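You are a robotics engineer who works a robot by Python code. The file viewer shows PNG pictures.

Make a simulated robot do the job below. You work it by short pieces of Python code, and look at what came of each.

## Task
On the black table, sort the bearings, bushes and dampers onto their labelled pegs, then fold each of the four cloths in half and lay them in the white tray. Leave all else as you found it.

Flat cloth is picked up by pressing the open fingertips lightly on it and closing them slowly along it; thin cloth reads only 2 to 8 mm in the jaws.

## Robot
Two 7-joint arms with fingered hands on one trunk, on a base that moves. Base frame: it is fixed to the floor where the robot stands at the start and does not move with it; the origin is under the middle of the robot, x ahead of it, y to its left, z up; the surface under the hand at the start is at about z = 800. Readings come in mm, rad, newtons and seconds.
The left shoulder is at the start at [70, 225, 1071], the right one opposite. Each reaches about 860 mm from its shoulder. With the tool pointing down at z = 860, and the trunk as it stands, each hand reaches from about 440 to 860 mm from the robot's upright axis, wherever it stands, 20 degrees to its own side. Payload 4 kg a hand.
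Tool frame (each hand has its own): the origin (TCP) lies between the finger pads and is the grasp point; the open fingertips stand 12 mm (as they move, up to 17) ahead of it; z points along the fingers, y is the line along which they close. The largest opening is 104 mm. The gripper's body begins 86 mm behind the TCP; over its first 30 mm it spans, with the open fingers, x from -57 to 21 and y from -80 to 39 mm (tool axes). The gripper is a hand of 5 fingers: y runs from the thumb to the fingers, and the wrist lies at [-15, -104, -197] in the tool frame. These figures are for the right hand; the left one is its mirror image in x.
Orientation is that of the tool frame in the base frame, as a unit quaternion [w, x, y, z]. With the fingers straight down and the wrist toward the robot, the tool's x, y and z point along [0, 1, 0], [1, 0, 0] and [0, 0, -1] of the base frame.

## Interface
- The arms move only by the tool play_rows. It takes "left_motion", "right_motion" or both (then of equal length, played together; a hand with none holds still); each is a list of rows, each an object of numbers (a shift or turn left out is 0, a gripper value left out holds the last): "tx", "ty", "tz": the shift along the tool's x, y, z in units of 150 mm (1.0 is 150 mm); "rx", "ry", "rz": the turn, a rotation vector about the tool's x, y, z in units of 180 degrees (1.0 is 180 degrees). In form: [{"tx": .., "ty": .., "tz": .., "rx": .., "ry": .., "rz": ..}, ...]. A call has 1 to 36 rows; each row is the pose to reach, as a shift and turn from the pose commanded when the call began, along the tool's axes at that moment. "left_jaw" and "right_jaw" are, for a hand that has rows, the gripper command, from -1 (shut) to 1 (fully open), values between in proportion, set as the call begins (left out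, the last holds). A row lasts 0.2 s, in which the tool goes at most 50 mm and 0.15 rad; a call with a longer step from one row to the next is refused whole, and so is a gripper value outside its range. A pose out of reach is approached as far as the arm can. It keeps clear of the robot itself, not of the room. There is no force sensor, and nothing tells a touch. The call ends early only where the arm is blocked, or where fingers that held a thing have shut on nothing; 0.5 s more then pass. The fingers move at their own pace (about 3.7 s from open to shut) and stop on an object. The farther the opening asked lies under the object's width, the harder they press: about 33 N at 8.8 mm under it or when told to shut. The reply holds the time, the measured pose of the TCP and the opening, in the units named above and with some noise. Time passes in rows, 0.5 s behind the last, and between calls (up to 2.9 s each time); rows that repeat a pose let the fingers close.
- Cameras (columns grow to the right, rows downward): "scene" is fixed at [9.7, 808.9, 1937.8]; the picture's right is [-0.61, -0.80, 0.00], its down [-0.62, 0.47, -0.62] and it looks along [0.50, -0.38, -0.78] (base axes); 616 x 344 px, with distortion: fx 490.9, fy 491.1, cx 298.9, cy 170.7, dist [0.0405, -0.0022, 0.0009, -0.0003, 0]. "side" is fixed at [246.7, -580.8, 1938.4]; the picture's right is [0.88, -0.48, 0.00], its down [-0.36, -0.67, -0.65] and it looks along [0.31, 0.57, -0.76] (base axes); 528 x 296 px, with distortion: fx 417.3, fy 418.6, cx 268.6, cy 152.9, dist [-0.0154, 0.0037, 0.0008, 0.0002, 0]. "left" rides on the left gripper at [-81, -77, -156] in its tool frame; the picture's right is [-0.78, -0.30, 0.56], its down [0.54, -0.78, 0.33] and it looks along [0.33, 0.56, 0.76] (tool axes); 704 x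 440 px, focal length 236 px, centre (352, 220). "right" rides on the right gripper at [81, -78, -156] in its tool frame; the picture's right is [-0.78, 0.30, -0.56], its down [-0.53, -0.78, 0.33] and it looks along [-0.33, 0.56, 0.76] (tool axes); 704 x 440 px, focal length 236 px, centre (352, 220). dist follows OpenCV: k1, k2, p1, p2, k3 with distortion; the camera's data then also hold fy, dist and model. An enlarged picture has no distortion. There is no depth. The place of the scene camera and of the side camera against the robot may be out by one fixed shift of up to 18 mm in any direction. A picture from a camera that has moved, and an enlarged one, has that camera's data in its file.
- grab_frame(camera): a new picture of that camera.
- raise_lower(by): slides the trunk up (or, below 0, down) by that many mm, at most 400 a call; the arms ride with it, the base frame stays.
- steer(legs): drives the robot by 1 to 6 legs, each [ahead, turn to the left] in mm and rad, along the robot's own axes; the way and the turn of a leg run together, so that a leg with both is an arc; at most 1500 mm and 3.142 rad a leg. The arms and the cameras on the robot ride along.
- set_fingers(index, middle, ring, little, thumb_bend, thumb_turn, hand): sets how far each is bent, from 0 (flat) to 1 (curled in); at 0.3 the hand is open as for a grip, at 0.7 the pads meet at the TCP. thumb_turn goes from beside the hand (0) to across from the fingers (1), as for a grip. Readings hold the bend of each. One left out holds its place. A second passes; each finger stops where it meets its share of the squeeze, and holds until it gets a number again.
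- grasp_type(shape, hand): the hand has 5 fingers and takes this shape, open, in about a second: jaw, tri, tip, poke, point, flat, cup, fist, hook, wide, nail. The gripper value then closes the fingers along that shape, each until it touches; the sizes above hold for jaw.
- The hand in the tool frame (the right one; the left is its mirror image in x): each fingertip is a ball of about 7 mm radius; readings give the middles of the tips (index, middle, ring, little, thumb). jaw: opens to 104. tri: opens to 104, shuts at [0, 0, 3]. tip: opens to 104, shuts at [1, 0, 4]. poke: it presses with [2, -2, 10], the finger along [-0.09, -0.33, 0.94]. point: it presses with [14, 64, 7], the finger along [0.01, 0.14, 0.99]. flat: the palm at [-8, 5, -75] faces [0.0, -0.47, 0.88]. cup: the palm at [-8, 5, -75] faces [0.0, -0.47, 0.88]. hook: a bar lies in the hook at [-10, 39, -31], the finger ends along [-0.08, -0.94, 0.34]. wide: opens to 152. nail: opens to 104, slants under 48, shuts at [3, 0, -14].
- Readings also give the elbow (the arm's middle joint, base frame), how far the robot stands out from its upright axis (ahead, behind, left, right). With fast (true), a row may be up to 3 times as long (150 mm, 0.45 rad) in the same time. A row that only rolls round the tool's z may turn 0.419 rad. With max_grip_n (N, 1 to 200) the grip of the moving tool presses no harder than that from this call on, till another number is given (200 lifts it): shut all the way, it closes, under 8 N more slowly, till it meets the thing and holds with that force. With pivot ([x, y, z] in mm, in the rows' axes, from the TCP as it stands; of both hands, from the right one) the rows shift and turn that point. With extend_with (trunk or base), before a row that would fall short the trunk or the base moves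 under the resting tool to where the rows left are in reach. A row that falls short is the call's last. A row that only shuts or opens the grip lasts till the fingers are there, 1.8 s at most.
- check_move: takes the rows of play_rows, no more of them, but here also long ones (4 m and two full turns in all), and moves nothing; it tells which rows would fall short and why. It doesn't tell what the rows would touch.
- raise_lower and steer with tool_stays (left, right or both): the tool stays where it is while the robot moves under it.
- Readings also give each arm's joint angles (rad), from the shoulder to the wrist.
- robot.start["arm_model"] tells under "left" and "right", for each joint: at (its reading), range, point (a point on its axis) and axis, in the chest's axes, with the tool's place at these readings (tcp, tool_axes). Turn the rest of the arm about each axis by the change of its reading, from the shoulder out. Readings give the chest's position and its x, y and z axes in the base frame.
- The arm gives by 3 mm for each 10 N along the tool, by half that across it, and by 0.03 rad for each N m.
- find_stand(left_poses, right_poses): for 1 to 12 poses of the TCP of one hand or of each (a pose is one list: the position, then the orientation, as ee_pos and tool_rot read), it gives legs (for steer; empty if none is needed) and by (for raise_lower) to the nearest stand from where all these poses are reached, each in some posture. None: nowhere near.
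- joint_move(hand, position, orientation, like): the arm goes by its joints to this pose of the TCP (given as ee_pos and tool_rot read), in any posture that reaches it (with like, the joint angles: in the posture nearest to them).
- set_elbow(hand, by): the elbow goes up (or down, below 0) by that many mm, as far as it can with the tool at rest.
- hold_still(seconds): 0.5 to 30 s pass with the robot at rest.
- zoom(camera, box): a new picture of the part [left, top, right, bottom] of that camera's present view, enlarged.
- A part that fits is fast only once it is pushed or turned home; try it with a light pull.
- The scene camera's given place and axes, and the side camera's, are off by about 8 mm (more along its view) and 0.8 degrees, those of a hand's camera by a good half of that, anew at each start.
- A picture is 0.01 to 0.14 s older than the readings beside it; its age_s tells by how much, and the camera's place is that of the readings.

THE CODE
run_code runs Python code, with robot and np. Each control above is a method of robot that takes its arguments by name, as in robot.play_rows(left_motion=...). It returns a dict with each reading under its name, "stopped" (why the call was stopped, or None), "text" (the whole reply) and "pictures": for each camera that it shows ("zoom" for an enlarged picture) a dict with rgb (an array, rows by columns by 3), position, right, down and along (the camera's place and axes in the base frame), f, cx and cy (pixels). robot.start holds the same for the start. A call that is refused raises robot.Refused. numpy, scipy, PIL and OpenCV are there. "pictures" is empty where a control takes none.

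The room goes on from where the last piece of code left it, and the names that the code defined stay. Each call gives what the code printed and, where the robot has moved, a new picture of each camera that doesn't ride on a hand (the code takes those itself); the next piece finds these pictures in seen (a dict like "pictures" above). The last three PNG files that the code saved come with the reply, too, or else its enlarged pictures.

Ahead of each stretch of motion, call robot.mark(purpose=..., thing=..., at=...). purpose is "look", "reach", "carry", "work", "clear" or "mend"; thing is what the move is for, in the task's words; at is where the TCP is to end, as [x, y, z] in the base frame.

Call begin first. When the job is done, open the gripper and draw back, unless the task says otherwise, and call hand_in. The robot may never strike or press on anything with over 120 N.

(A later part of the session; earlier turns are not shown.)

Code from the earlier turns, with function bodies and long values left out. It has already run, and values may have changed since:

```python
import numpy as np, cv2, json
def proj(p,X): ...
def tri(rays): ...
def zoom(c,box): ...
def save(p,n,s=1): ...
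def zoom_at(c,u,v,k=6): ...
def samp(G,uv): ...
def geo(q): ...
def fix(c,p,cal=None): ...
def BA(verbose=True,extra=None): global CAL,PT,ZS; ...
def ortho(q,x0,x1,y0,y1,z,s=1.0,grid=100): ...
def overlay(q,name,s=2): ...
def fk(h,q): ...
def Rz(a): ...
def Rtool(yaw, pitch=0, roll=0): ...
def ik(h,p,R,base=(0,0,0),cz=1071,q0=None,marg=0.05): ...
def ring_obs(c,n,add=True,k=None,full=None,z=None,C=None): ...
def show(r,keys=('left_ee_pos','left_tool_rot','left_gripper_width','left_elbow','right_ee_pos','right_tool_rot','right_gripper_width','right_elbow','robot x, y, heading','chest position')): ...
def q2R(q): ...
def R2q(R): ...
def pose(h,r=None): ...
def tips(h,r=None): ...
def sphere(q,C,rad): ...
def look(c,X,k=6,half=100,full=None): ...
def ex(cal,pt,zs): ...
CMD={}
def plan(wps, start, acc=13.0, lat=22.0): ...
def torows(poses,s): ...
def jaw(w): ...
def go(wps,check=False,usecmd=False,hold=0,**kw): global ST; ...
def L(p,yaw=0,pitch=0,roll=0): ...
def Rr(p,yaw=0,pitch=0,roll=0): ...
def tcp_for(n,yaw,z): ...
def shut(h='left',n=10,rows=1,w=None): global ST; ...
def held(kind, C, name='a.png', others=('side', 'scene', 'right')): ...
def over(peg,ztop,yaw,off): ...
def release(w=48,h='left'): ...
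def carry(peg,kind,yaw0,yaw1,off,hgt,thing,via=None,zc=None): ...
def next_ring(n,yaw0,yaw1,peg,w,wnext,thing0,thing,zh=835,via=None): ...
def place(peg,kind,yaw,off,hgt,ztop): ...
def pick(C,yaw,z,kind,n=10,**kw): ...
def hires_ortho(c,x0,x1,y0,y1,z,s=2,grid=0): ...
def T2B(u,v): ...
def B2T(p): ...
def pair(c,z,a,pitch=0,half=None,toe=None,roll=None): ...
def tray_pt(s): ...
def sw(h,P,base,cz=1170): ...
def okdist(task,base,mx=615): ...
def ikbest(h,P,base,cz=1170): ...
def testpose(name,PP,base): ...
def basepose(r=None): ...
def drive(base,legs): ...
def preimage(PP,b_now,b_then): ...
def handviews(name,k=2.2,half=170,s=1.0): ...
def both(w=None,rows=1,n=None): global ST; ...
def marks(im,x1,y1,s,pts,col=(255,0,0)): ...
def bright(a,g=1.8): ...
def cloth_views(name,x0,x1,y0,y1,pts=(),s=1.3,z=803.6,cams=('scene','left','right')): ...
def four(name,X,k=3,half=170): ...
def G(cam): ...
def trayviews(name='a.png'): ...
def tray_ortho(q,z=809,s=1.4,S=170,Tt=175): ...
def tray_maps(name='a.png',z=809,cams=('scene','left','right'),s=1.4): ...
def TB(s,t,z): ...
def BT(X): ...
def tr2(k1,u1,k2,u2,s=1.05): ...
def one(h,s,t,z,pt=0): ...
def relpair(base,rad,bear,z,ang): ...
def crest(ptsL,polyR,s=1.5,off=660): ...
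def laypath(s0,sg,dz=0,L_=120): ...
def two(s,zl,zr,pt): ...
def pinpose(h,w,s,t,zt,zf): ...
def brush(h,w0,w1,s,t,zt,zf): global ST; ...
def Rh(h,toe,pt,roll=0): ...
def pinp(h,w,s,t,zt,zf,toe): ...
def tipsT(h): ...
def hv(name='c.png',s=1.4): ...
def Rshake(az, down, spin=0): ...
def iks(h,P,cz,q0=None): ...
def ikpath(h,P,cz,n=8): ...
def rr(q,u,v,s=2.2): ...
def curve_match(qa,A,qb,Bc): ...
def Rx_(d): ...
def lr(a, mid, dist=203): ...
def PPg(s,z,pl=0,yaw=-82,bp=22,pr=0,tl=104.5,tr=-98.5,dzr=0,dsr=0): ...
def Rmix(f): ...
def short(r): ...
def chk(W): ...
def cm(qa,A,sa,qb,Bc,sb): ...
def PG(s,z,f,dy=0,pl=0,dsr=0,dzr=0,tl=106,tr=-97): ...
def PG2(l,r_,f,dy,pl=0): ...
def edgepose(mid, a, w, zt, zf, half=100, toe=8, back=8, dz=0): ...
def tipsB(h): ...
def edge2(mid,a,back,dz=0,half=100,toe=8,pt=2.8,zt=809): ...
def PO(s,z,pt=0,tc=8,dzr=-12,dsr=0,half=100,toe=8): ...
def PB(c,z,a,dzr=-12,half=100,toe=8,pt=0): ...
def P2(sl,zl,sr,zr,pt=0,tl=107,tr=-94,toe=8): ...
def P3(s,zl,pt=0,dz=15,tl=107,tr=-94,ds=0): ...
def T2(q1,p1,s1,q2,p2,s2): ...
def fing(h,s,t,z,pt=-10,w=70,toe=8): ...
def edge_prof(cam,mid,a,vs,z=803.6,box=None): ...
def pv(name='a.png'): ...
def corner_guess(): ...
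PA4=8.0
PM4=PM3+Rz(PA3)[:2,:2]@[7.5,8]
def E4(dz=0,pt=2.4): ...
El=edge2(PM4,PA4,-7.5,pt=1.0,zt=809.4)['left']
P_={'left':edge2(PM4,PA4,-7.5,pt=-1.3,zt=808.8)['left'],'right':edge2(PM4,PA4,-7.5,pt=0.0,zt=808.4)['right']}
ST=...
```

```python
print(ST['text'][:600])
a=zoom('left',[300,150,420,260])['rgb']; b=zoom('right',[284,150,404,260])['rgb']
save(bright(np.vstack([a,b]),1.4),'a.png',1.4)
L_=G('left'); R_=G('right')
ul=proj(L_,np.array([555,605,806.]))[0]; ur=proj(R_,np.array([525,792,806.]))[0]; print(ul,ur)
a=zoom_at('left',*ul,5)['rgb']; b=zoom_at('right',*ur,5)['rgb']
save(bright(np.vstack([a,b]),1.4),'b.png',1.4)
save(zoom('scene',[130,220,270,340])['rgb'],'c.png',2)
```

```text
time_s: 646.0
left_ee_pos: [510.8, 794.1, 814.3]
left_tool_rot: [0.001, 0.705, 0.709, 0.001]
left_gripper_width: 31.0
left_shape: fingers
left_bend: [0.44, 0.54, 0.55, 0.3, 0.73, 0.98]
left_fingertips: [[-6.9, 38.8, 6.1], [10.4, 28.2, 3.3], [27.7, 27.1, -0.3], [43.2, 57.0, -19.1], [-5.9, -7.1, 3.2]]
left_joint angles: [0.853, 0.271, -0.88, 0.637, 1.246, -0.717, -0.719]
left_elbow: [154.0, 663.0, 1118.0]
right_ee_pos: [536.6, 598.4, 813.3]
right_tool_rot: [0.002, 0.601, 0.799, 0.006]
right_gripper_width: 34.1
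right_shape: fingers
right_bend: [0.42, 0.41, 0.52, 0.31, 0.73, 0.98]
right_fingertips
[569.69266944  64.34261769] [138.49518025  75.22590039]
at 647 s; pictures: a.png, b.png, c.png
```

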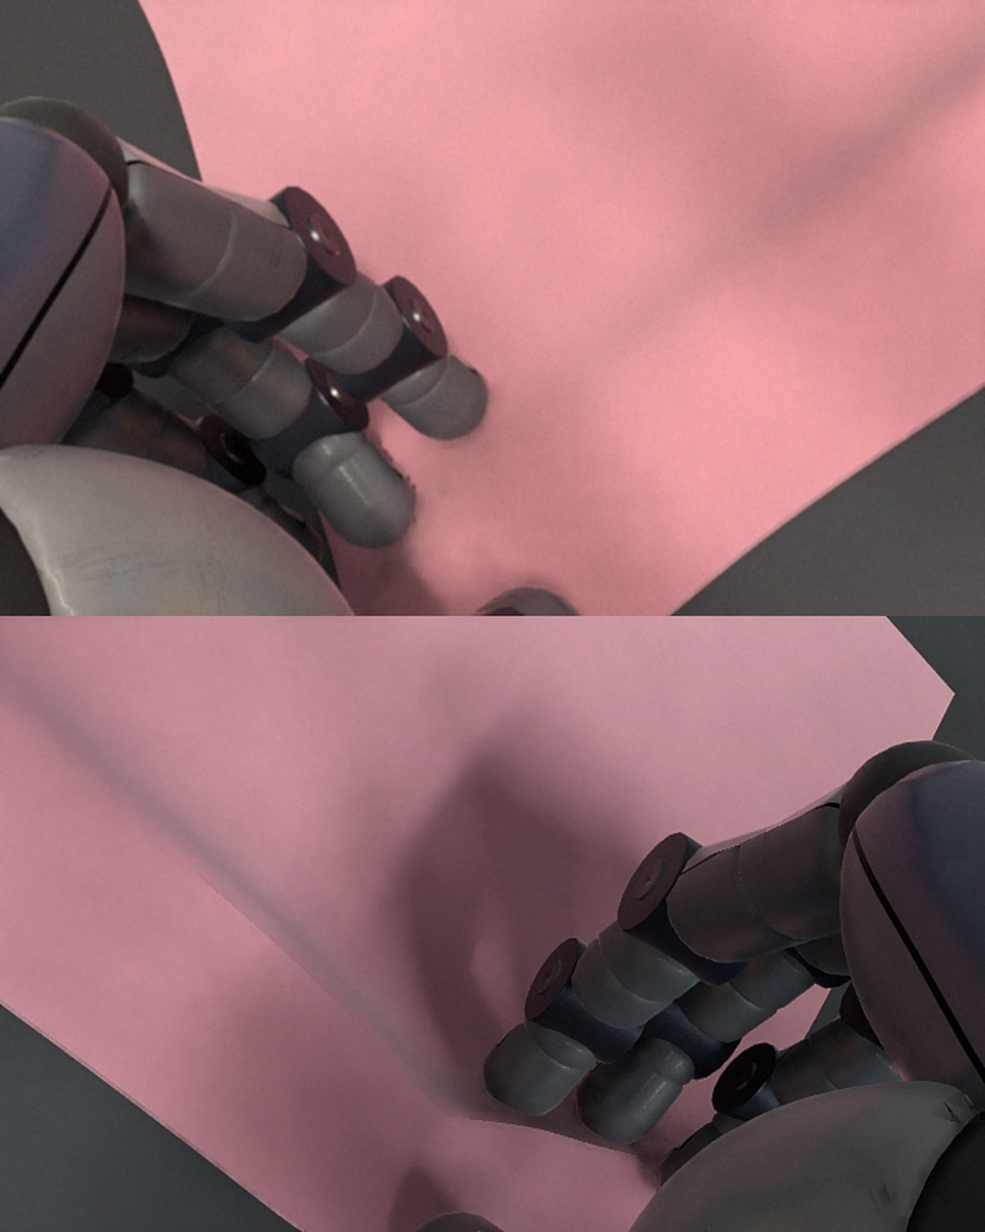

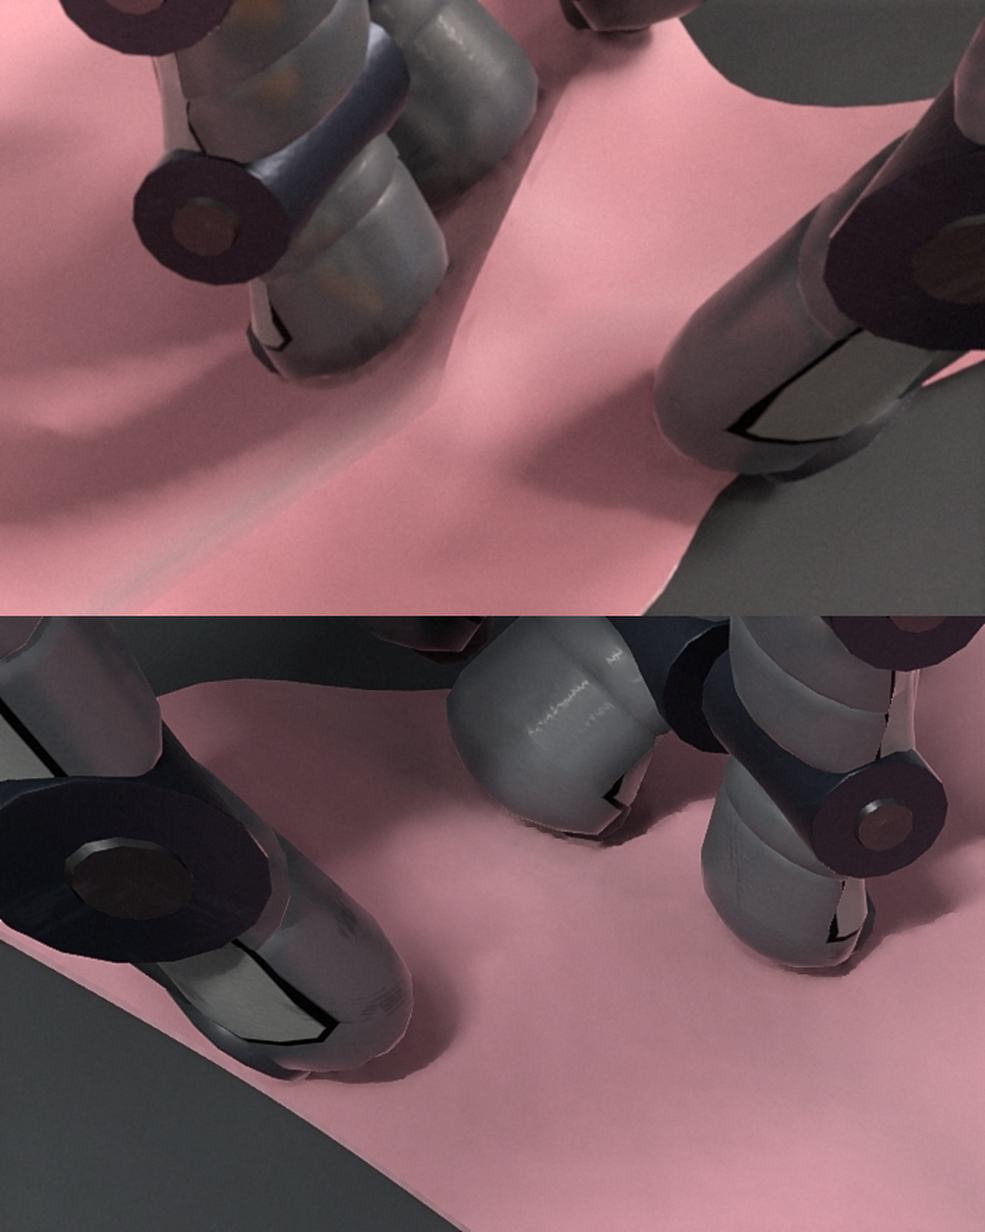

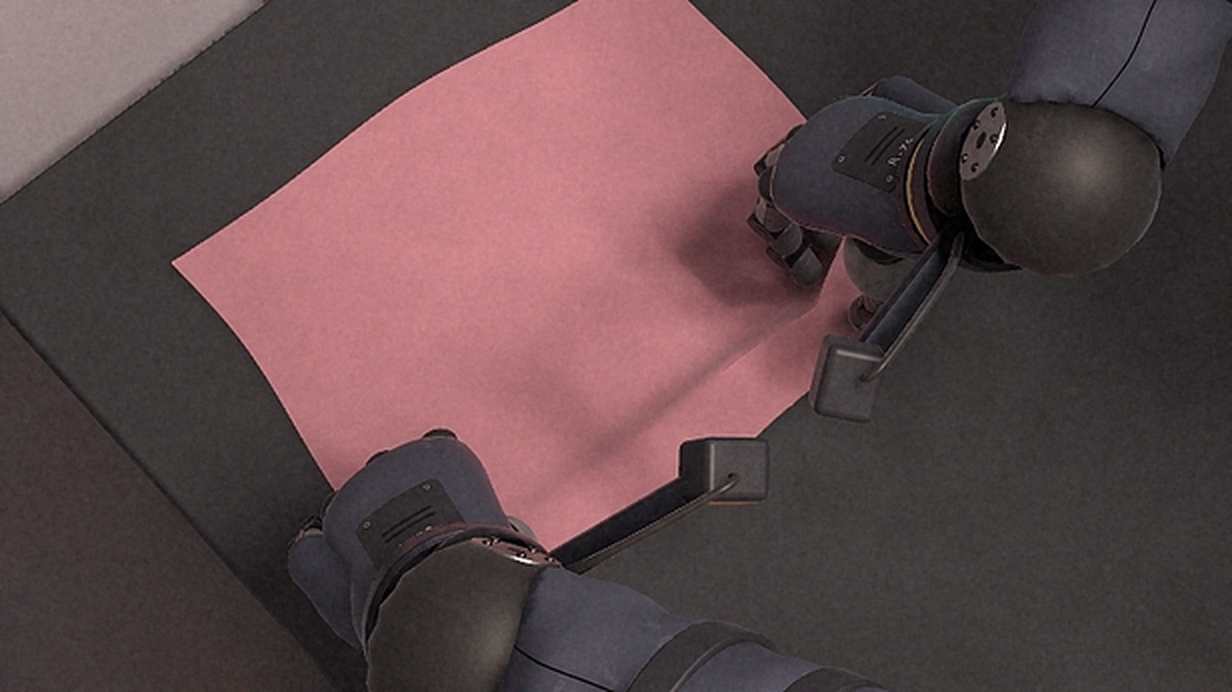

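```python
P_={'right':edge2(PM4,PA4,-9.5,pt=2.5,zt=810.5)['right']}
r=go([(P_,3,0)],usecmd=True); print(tipsB('right'),ST['right_bend'])
ST=robot.set_fingers(hand='right',index=.62,middle=.60,ring=.55)
for h in('left','right'): print(h,ST[h+'_ee_pos'],ST[h+'_fingertips'],ST[h+'_bend'],tipsB(h))
def pv2():
    a=zoom('left',[300,150,440,290])['rgb']; b=zoom('right',[264,150,404,290])['rgb']
    save(bright(np.vstack([a,b]),1.4),'a.png',1.4)
    L_=G('left'); R_=G('right')
    ul=proj(L_,pose('right')[0]+[10,5,-5])[0]; ur=proj(R_,pose('left')[0]+[10,-3,-5])[0]
    a=zoom_at('left',*ul,4)['rgb']; b=zoom_at('right',*ur,4)['rgb']
    save(bright(np.vstack([a,b]),1.4),'b.png',1.4)
pv2()
```

```text
right 5 rows t 648.5 at [535.3 597.8 813. ] err [-0.3  0.5  2.5] rot [ 0.32  0.11 -0.37] w 18.3 elbow [521.0, 302.0, 1164.0]
[[560.1, 611.1, 810.9], [565.4, 594.9, 809.9], [527.5, 603.5, 810.2]] [0.54, 0.54, 0.55, 0.31, 0.72, 0.98]
left [510.5, 793.7, 814.4] [[-5.8, 37.1, 6.2], [10.4, 28.2, 3.3], [27.7, 27.1, -0.3], [43.2, 57.0, -19.1], [-5.9, -7.1, 3.2]] [0.46, 0.54, 0.55, 0.3, 0.73, 0.98] [[547.6, 788.0, 808.3], [538.7, 804.2, 811.1], [503.4, 787.8, 811.2]]
right [536.5, 597.9, 813.7] [[5.1, 18.8, 4.4], [-11.2, 21.5, 4.1], [-27.6, 27.3, 0.0], [-42.3, 56.1, -17.3], [7.1, -7.3, 3.1]] [0.61, 0.59, 0.55, 0.31, 0.72, 0.98] [[553.4, 607.9, 810.2], [560.4, 592.9, 810.6], [527.7, 602.8, 810.3]]
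at 649 s; pictures: scene, side, a.png, b.png
```

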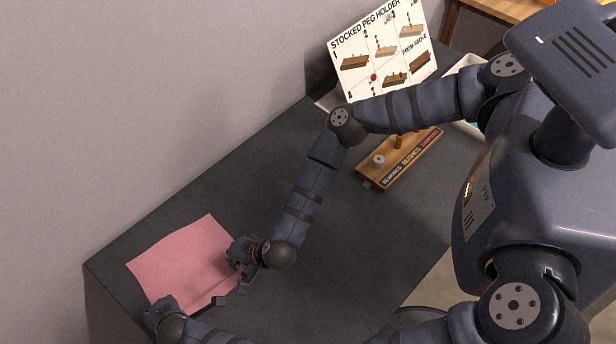

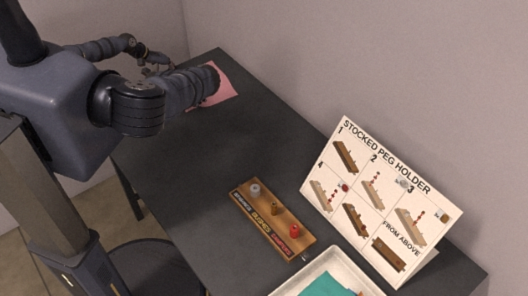

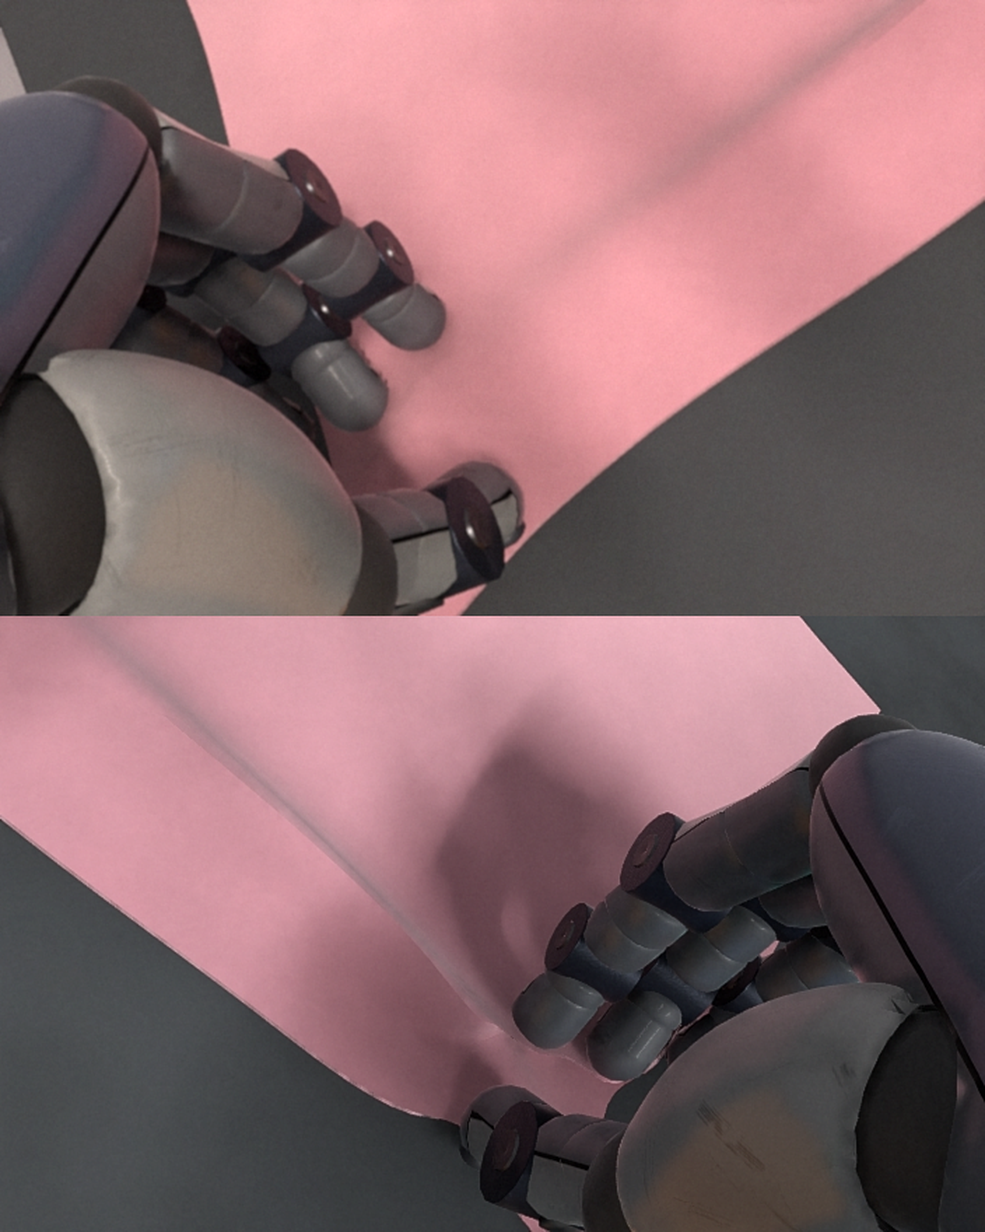

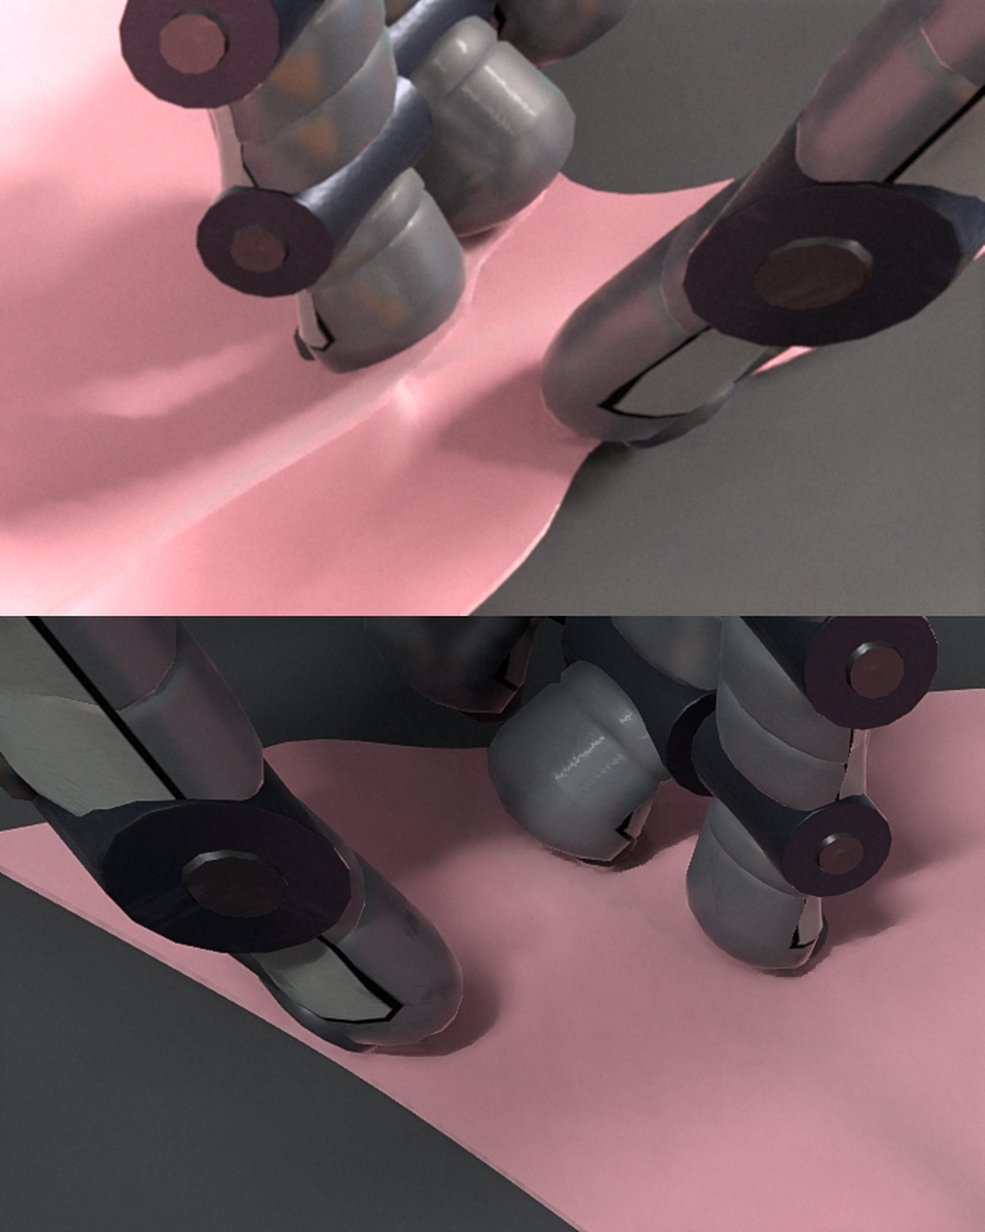

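```python
ST=robot.set_fingers(hand='right',index=.78,middle=.65,thumb_bend=.76)
for h in('right',): print(h,ST[h+'_ee_pos'],ST[h+'_fingertips'],ST[h+'_bend'],tipsB(h),ST[h+'_gripper_width'])
pv2()
```

```text
right [537.6, 598.2, 814.1] [[7.1, 12.8, 3.8], [-11.0, 16.6, 5.0], [-27.6, 27.3, 0.0], [-42.3, 56.1, -17.3], [7.5, -1.7, 0.7]] [0.66, 0.63, 0.55, 0.31, 0.73, 0.99] [[548.2, 608.5, 810.9], [556.7, 592.1, 809.9], [534.0, 605.0, 813.3]] 0.3
at 651 s; pictures: scene, side, a.png, b.png
```

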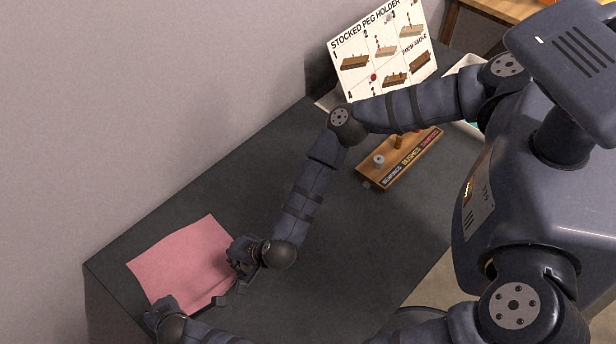

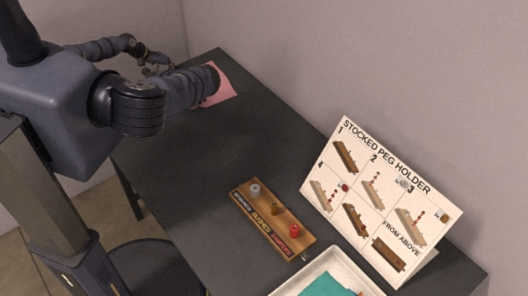

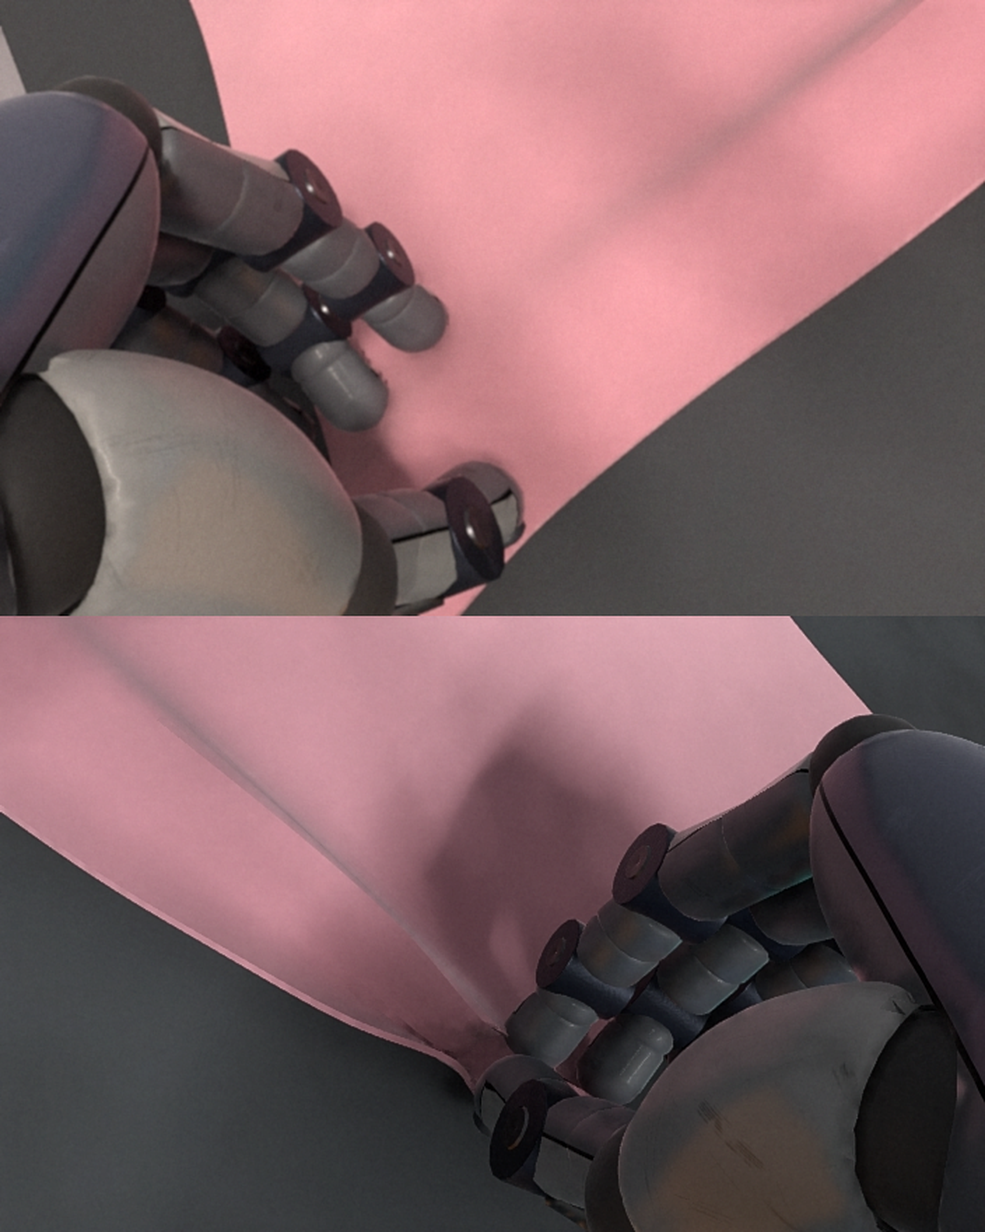

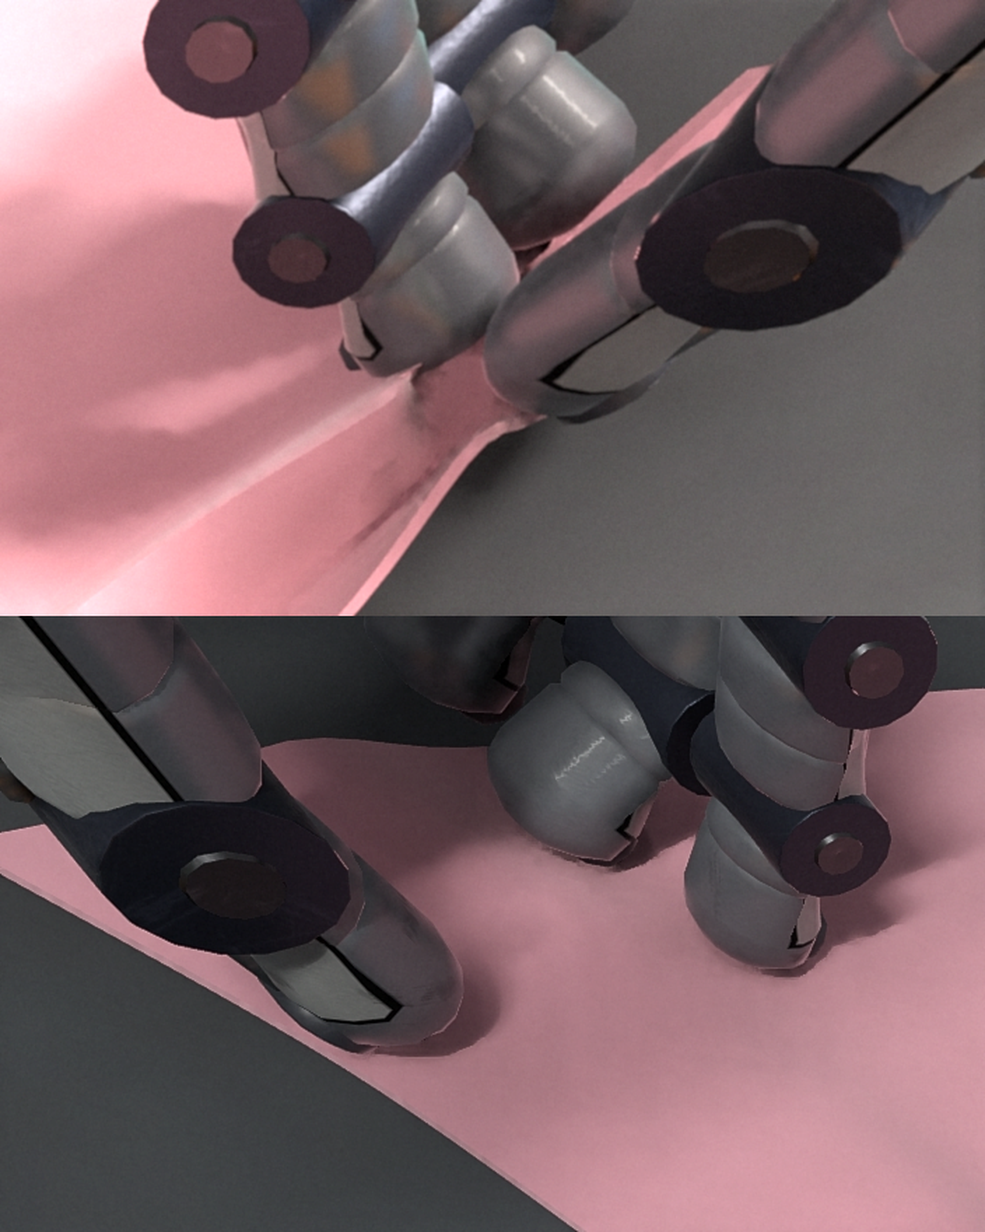

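```python
robot.mark(purpose='mend',thing='pink cloth',at=(CMD['right'][0]+[0,0,20]).tolist())
P_={'right':(CMD['right'][0]+[2,0,20],CMD['right'][1]),'left':(CMD['left'][0]+[3,0,15],edge2(PM4,PA4,0,pt=0.5)['left'][1])}
r=go([(P_,5,0)],usecmd=True)
for h in('left','right'): print(h,ST[h+'_ee_pos'],ST[h+'_fingertips'],ST[h+'_bend'],tipsB(h),ST[h+'_gripper_width'])
pv2()
```

```text
left 5 rows t 652.2 at [508.6 795.5 823.8] err [-0.2  0.5  0. ] rot [ 0.01 -0.07  0.16] w 18.3 elbow [142.0, 669.0, 1117.0]
right 5 rows t 652.2 at [537.5 597.5 830.6] err [-0.1  0.2  0.1] rot [ 0.05  0.32 -0.47] w 0.0 elbow [531.0, 299.1, 1173.0]
left [508.6, 795.5, 823.8] [[-5.6, 26.6, 4.0], [10.8, 27.2, 4.4], [27.7, 27.1, -0.3], [43.2, 57.0, -19.1], [-5.9, -7.1, 3.2]] [0.55, 0.54, 0.55, 0.3, 0.73, 0.98] [[535.3, 790.0, 820.1], [535.8, 806.4, 819.7], [501.5, 789.6, 820.5]] 18.3
right [537.5, 597.5, 830.6] [[4.6, 4.9, 1.1], [-11.4, 14.0, 4.8], [-27.6, 27.3, 0.0], [-42.3, 56.1, -17.3], [6.9, -5.1, 2.5]] [0.72, 0.64, 0.55, 0.31, 0.71, 0.98] [[541.0, 603.3, 829.7], [554.2, 590.3, 826.4], [530.8, 602.8, 827.9]] 0.0
at 652 s; pictures: scene, side, a.png, b.png
```

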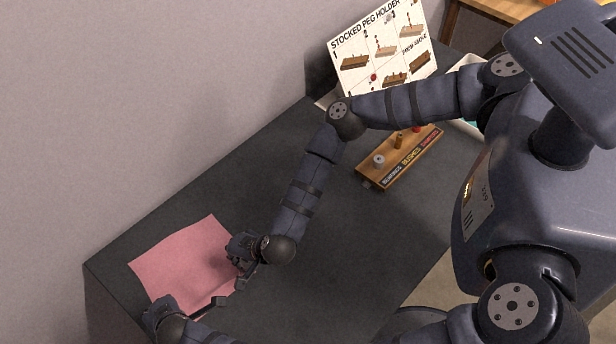

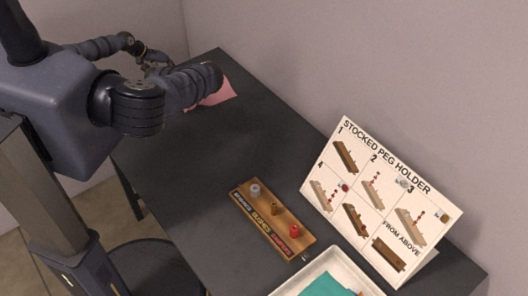

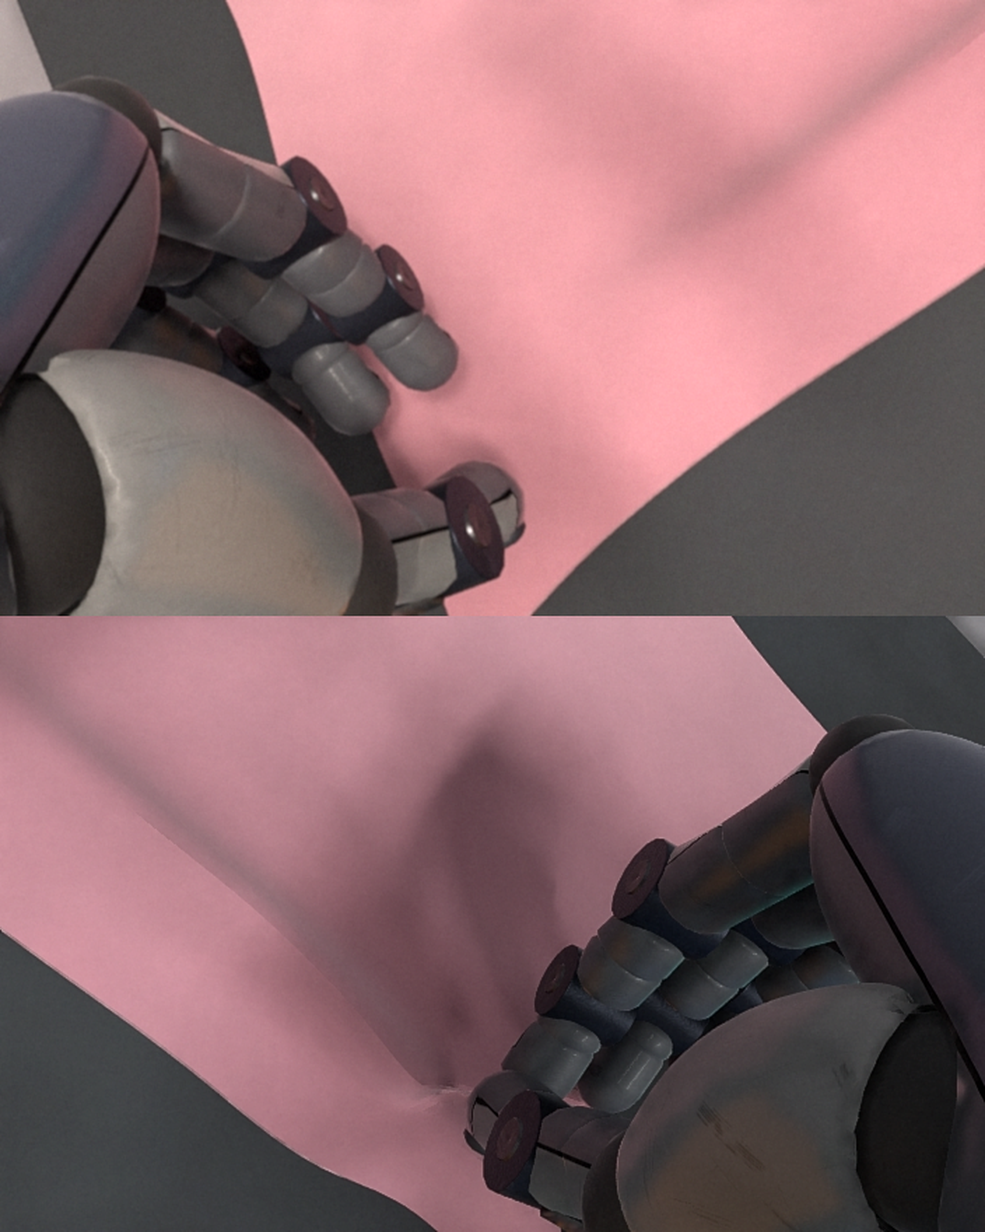

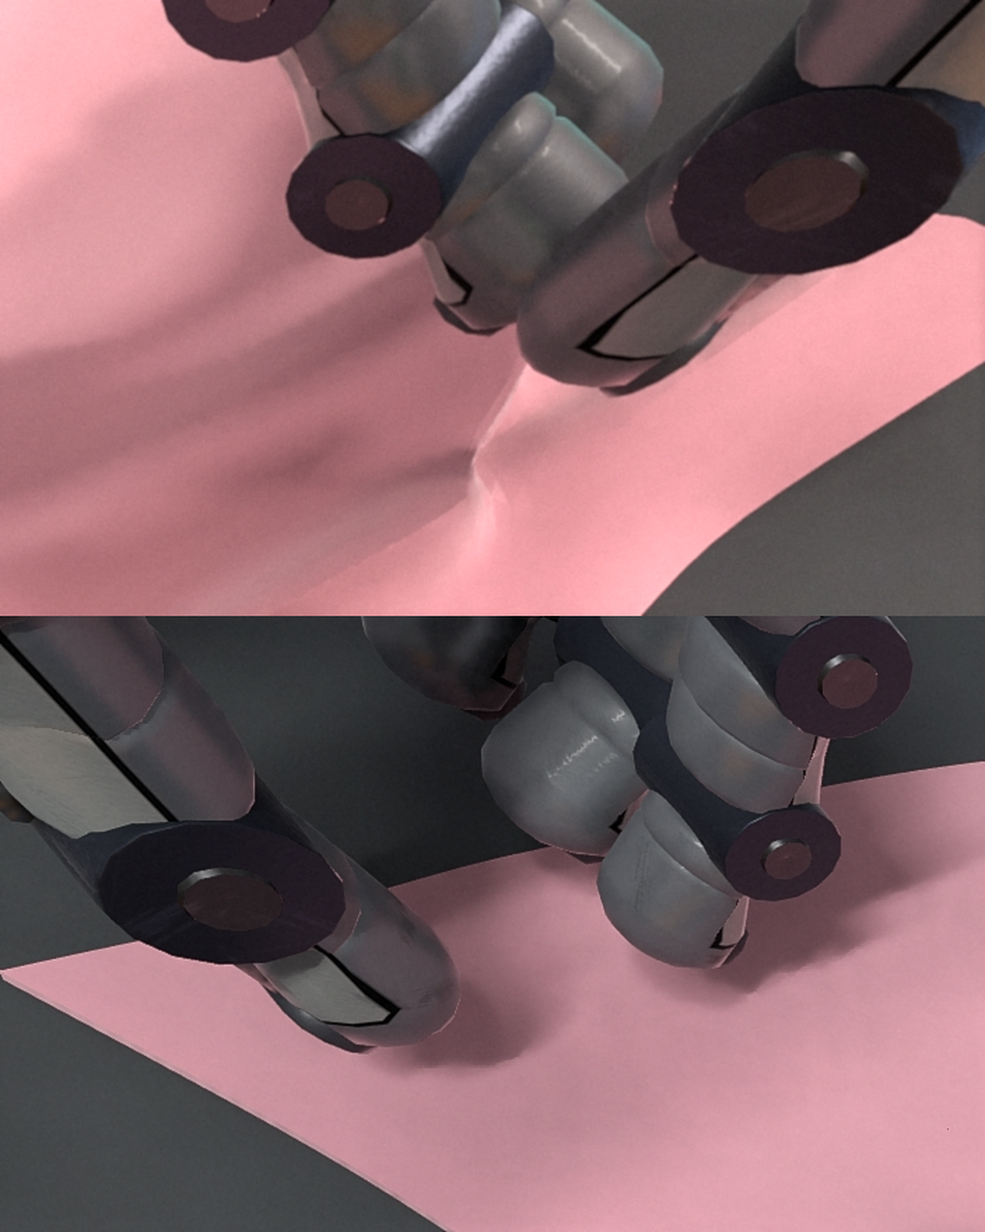

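```python
for h in('left','right'): ST=robot.set_fingers(hand=h,index=.28,middle=.28,ring=.28,thumb_bend=.71)
for h in('left','right'): print(h,ST[h+'_fingertips'])
PM5=np.array([500.,694.]); PA5=6.0
vs=[115,105,95,85,70,50,0,-50,-70,-85,-95,-105,-115]
print(vs)
print('L',edge_prof('left',PM5,PA5,vs)); print('R',edge_prof('right',PM5,PA5,vs))
ims=[]
for cam in('left','right'):
    im=ortho(G(cam),450,600,530,850,803.6,3,0); ims.append(marks(im,600,850,3,[PM5+Rz(PA5)[:2,:2]@[0,v] for v in(125,100,50,0,-50,-100,-125)]))
save(bright(np.vstack(ims),1.3),'a.png')
```

```text
left [[-6.1, 62.1, 1.3], [10.6, 62.2, 2.8], [26.4, 62.7, -0.8], [43.2, 57.0, -19.1], [-5.9, -7.1, 3.2]]
right [[6.7, 44.4, 6.0], [-10.7, 50.7, 6.9], [-26.8, 57.8, 0.3], [-42.3, 56.1, -17.3], [5.8, -6.8, 3.6]]
[115, 105, 95, 85, 70, 50, 0, -50, -70, -85, -95, -105, -115]
L [-4.6, -2.2, -0.2, 2.4, 4.2, 4.8, 3.0, 3.9, 3.8, 6.5, 8.4, 7.8, 6.3]
R [-20.0, -2.6, -0.4, 1.8, 3.4, 4.0, 2.3, 3.1, 3.1, 6.4, 7.8, 7.0, 5.7]
at 655 s; pictures: scene, side, a.png
```

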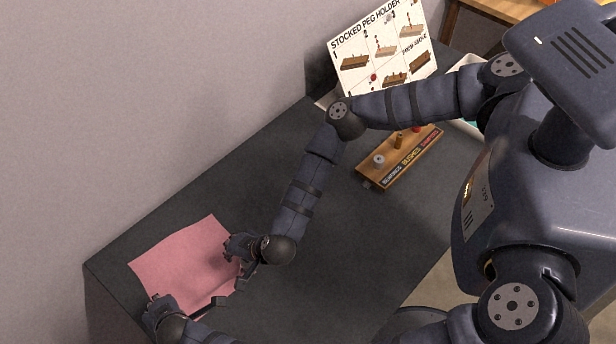

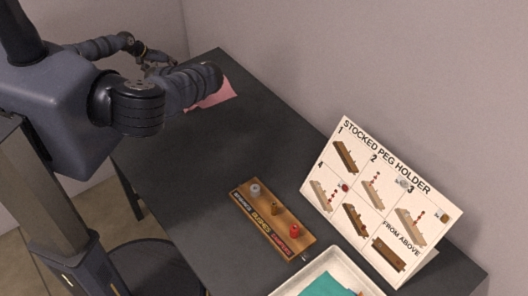

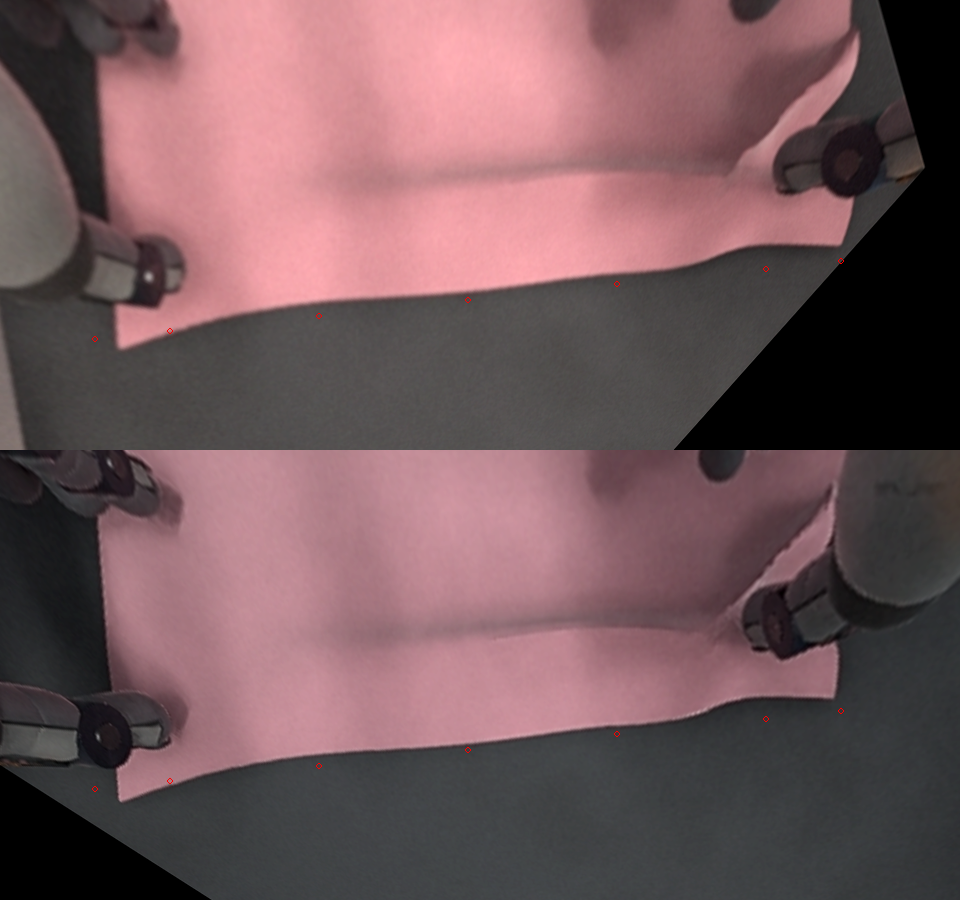

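```python
PA6=8.1; PM6=PM5+Rz(PA5)[:2,:2]@[4.5,-4]
def E6(dz=0): return {'left':edge2(PM6,PA6,-5,dz=dz,pt=-0.8,zt=808.2,half=98)['left'],'right':edge2(PM6,PA6,-5,dz=dz,pt=0.2,zt=807.8,half=98)['right']}
robot.mark(purpose='mend',thing='pink cloth',at=E6()['left'][0].tolist())
r=go([(E6(14),8,5),(E6(),3,0)],usecmd=True,max_grip_n=45)
for h in('left','right'): print(h,ST[h+'_fingertips'],ST[h+'_bend'],tipsB(h))
pv2()
```

```text
left 7 rows t 656.8 at [496.4 788.5 812.2] err [0.4 0.3 4. ] rot [ 0.19 -0.87  0.06] w 51.8 elbow [132.0, 667.0, 1110.0]
right 7 rows t 656.8 at [522.7 594.3 811.4] err [-1.   0.1  3.6] rot [ 0.22 -0.42 -0.09] w 51.1 elbow [522.0, 301.0, 1164.0]
left [[-6.1, 62.1, 1.3], [10.3, 62.3, 3.4], [26.4, 62.7, -0.8], [43.2, 57.0, -19.1], [-4.2, -5.2, 1.5]] [0.29, 0.28, 0.28, 0.3, 0.69, 1.0] [[558.5, 782.6, 811.0], [558.7, 799.0, 808.9], [491.2, 784.3, 810.7]]
right [[6.1, 59.1, 3.7], [-11.7, 62.2, 3.5], [-26.8, 62.1, -0.3], [-42.3, 56.1, -17.3], [4.0, -7.0, 0.4]] [0.29, 0.28, 0.28, 0.31, 0.68, 1.0] [[577.9, 616.5, 808.4], [585.7, 600.2, 808.6], [514.9, 596.2, 810.9]]
at 657 s; pictures: scene, side, a.png, b.png
```

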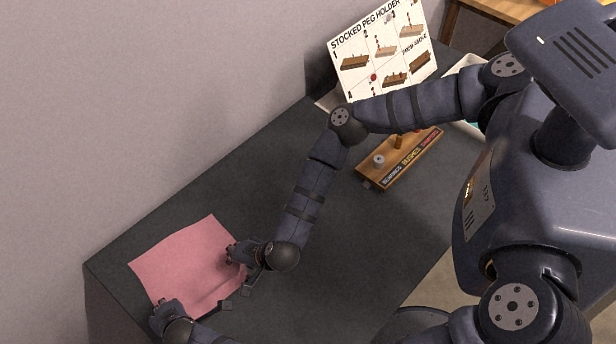

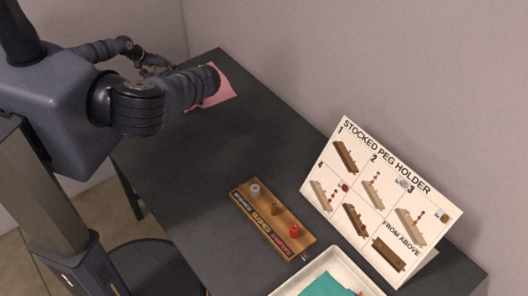

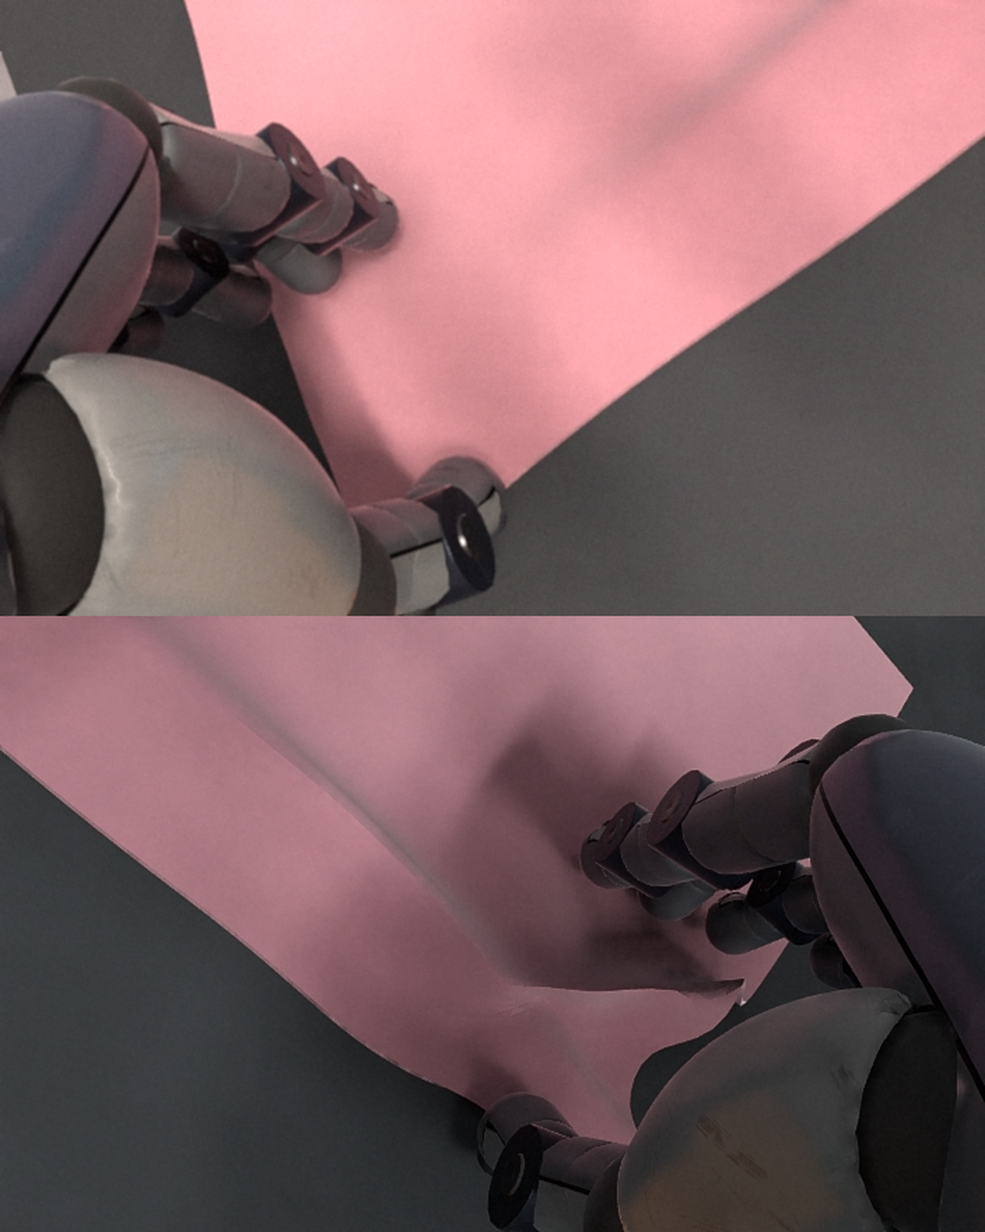

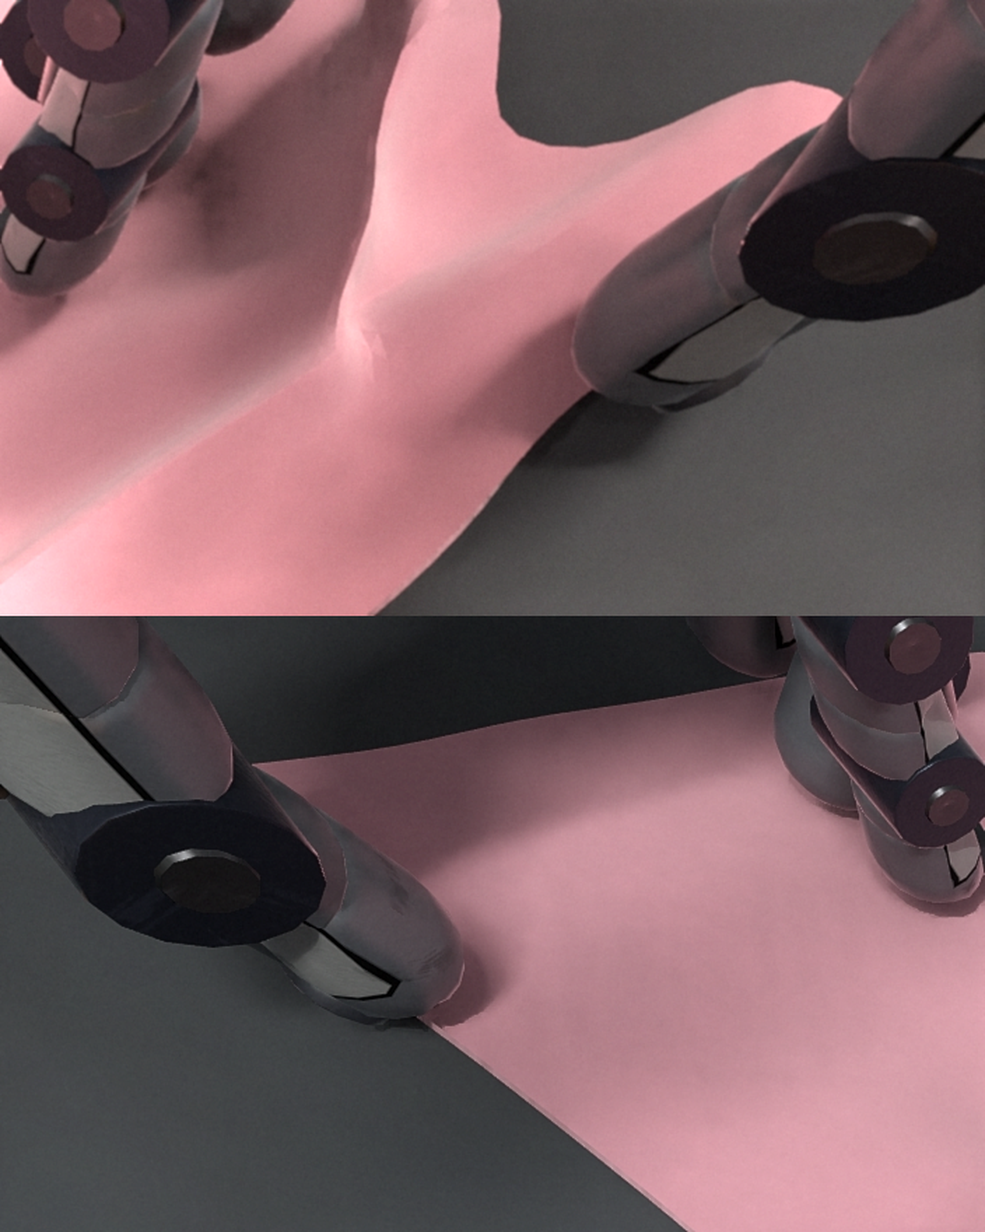

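```python
for h in('right','left'): ST=robot.set_fingers(hand=h,index=.52,middle=.52,ring=.5)
for h in('left','right'): print(h,ST[h+'_ee_pos'],ST[h+'_fingertips'],ST[h+'_bend'],tipsB(h))
pv2()
```

```text
left [500.8, 787.4, 814.0] [[-5.8, 32.8, 4.6], [11.5, 37.2, 4.4], [28.8, 33.2, -0.5], [43.2, 57.0, -19.1], [-6.0, -6.5, 2.7]] [0.5, 0.46, 0.5, 0.3, 0.73, 0.99] [[533.7, 781.7, 809.7], [538.0, 799.0, 809.9], [494.3, 781.4, 811.2]]
right [525.9, 594.4, 812.6] [[5.9, 48.5, 6.0], [-11.5, 34.5, 3.7], [-28.5, 32.3, -0.7], [-42.3, 56.1, -17.3], [5.9, -6.7, 2.6]] [0.35, 0.49, 0.5, 0.31, 0.72, 0.99] [[571.0, 613.4, 807.5], [562.3, 592.8, 809.5], [517.9, 598.3, 809.9]]
at 660 s; pictures: scene, side, a.png, b.png
```

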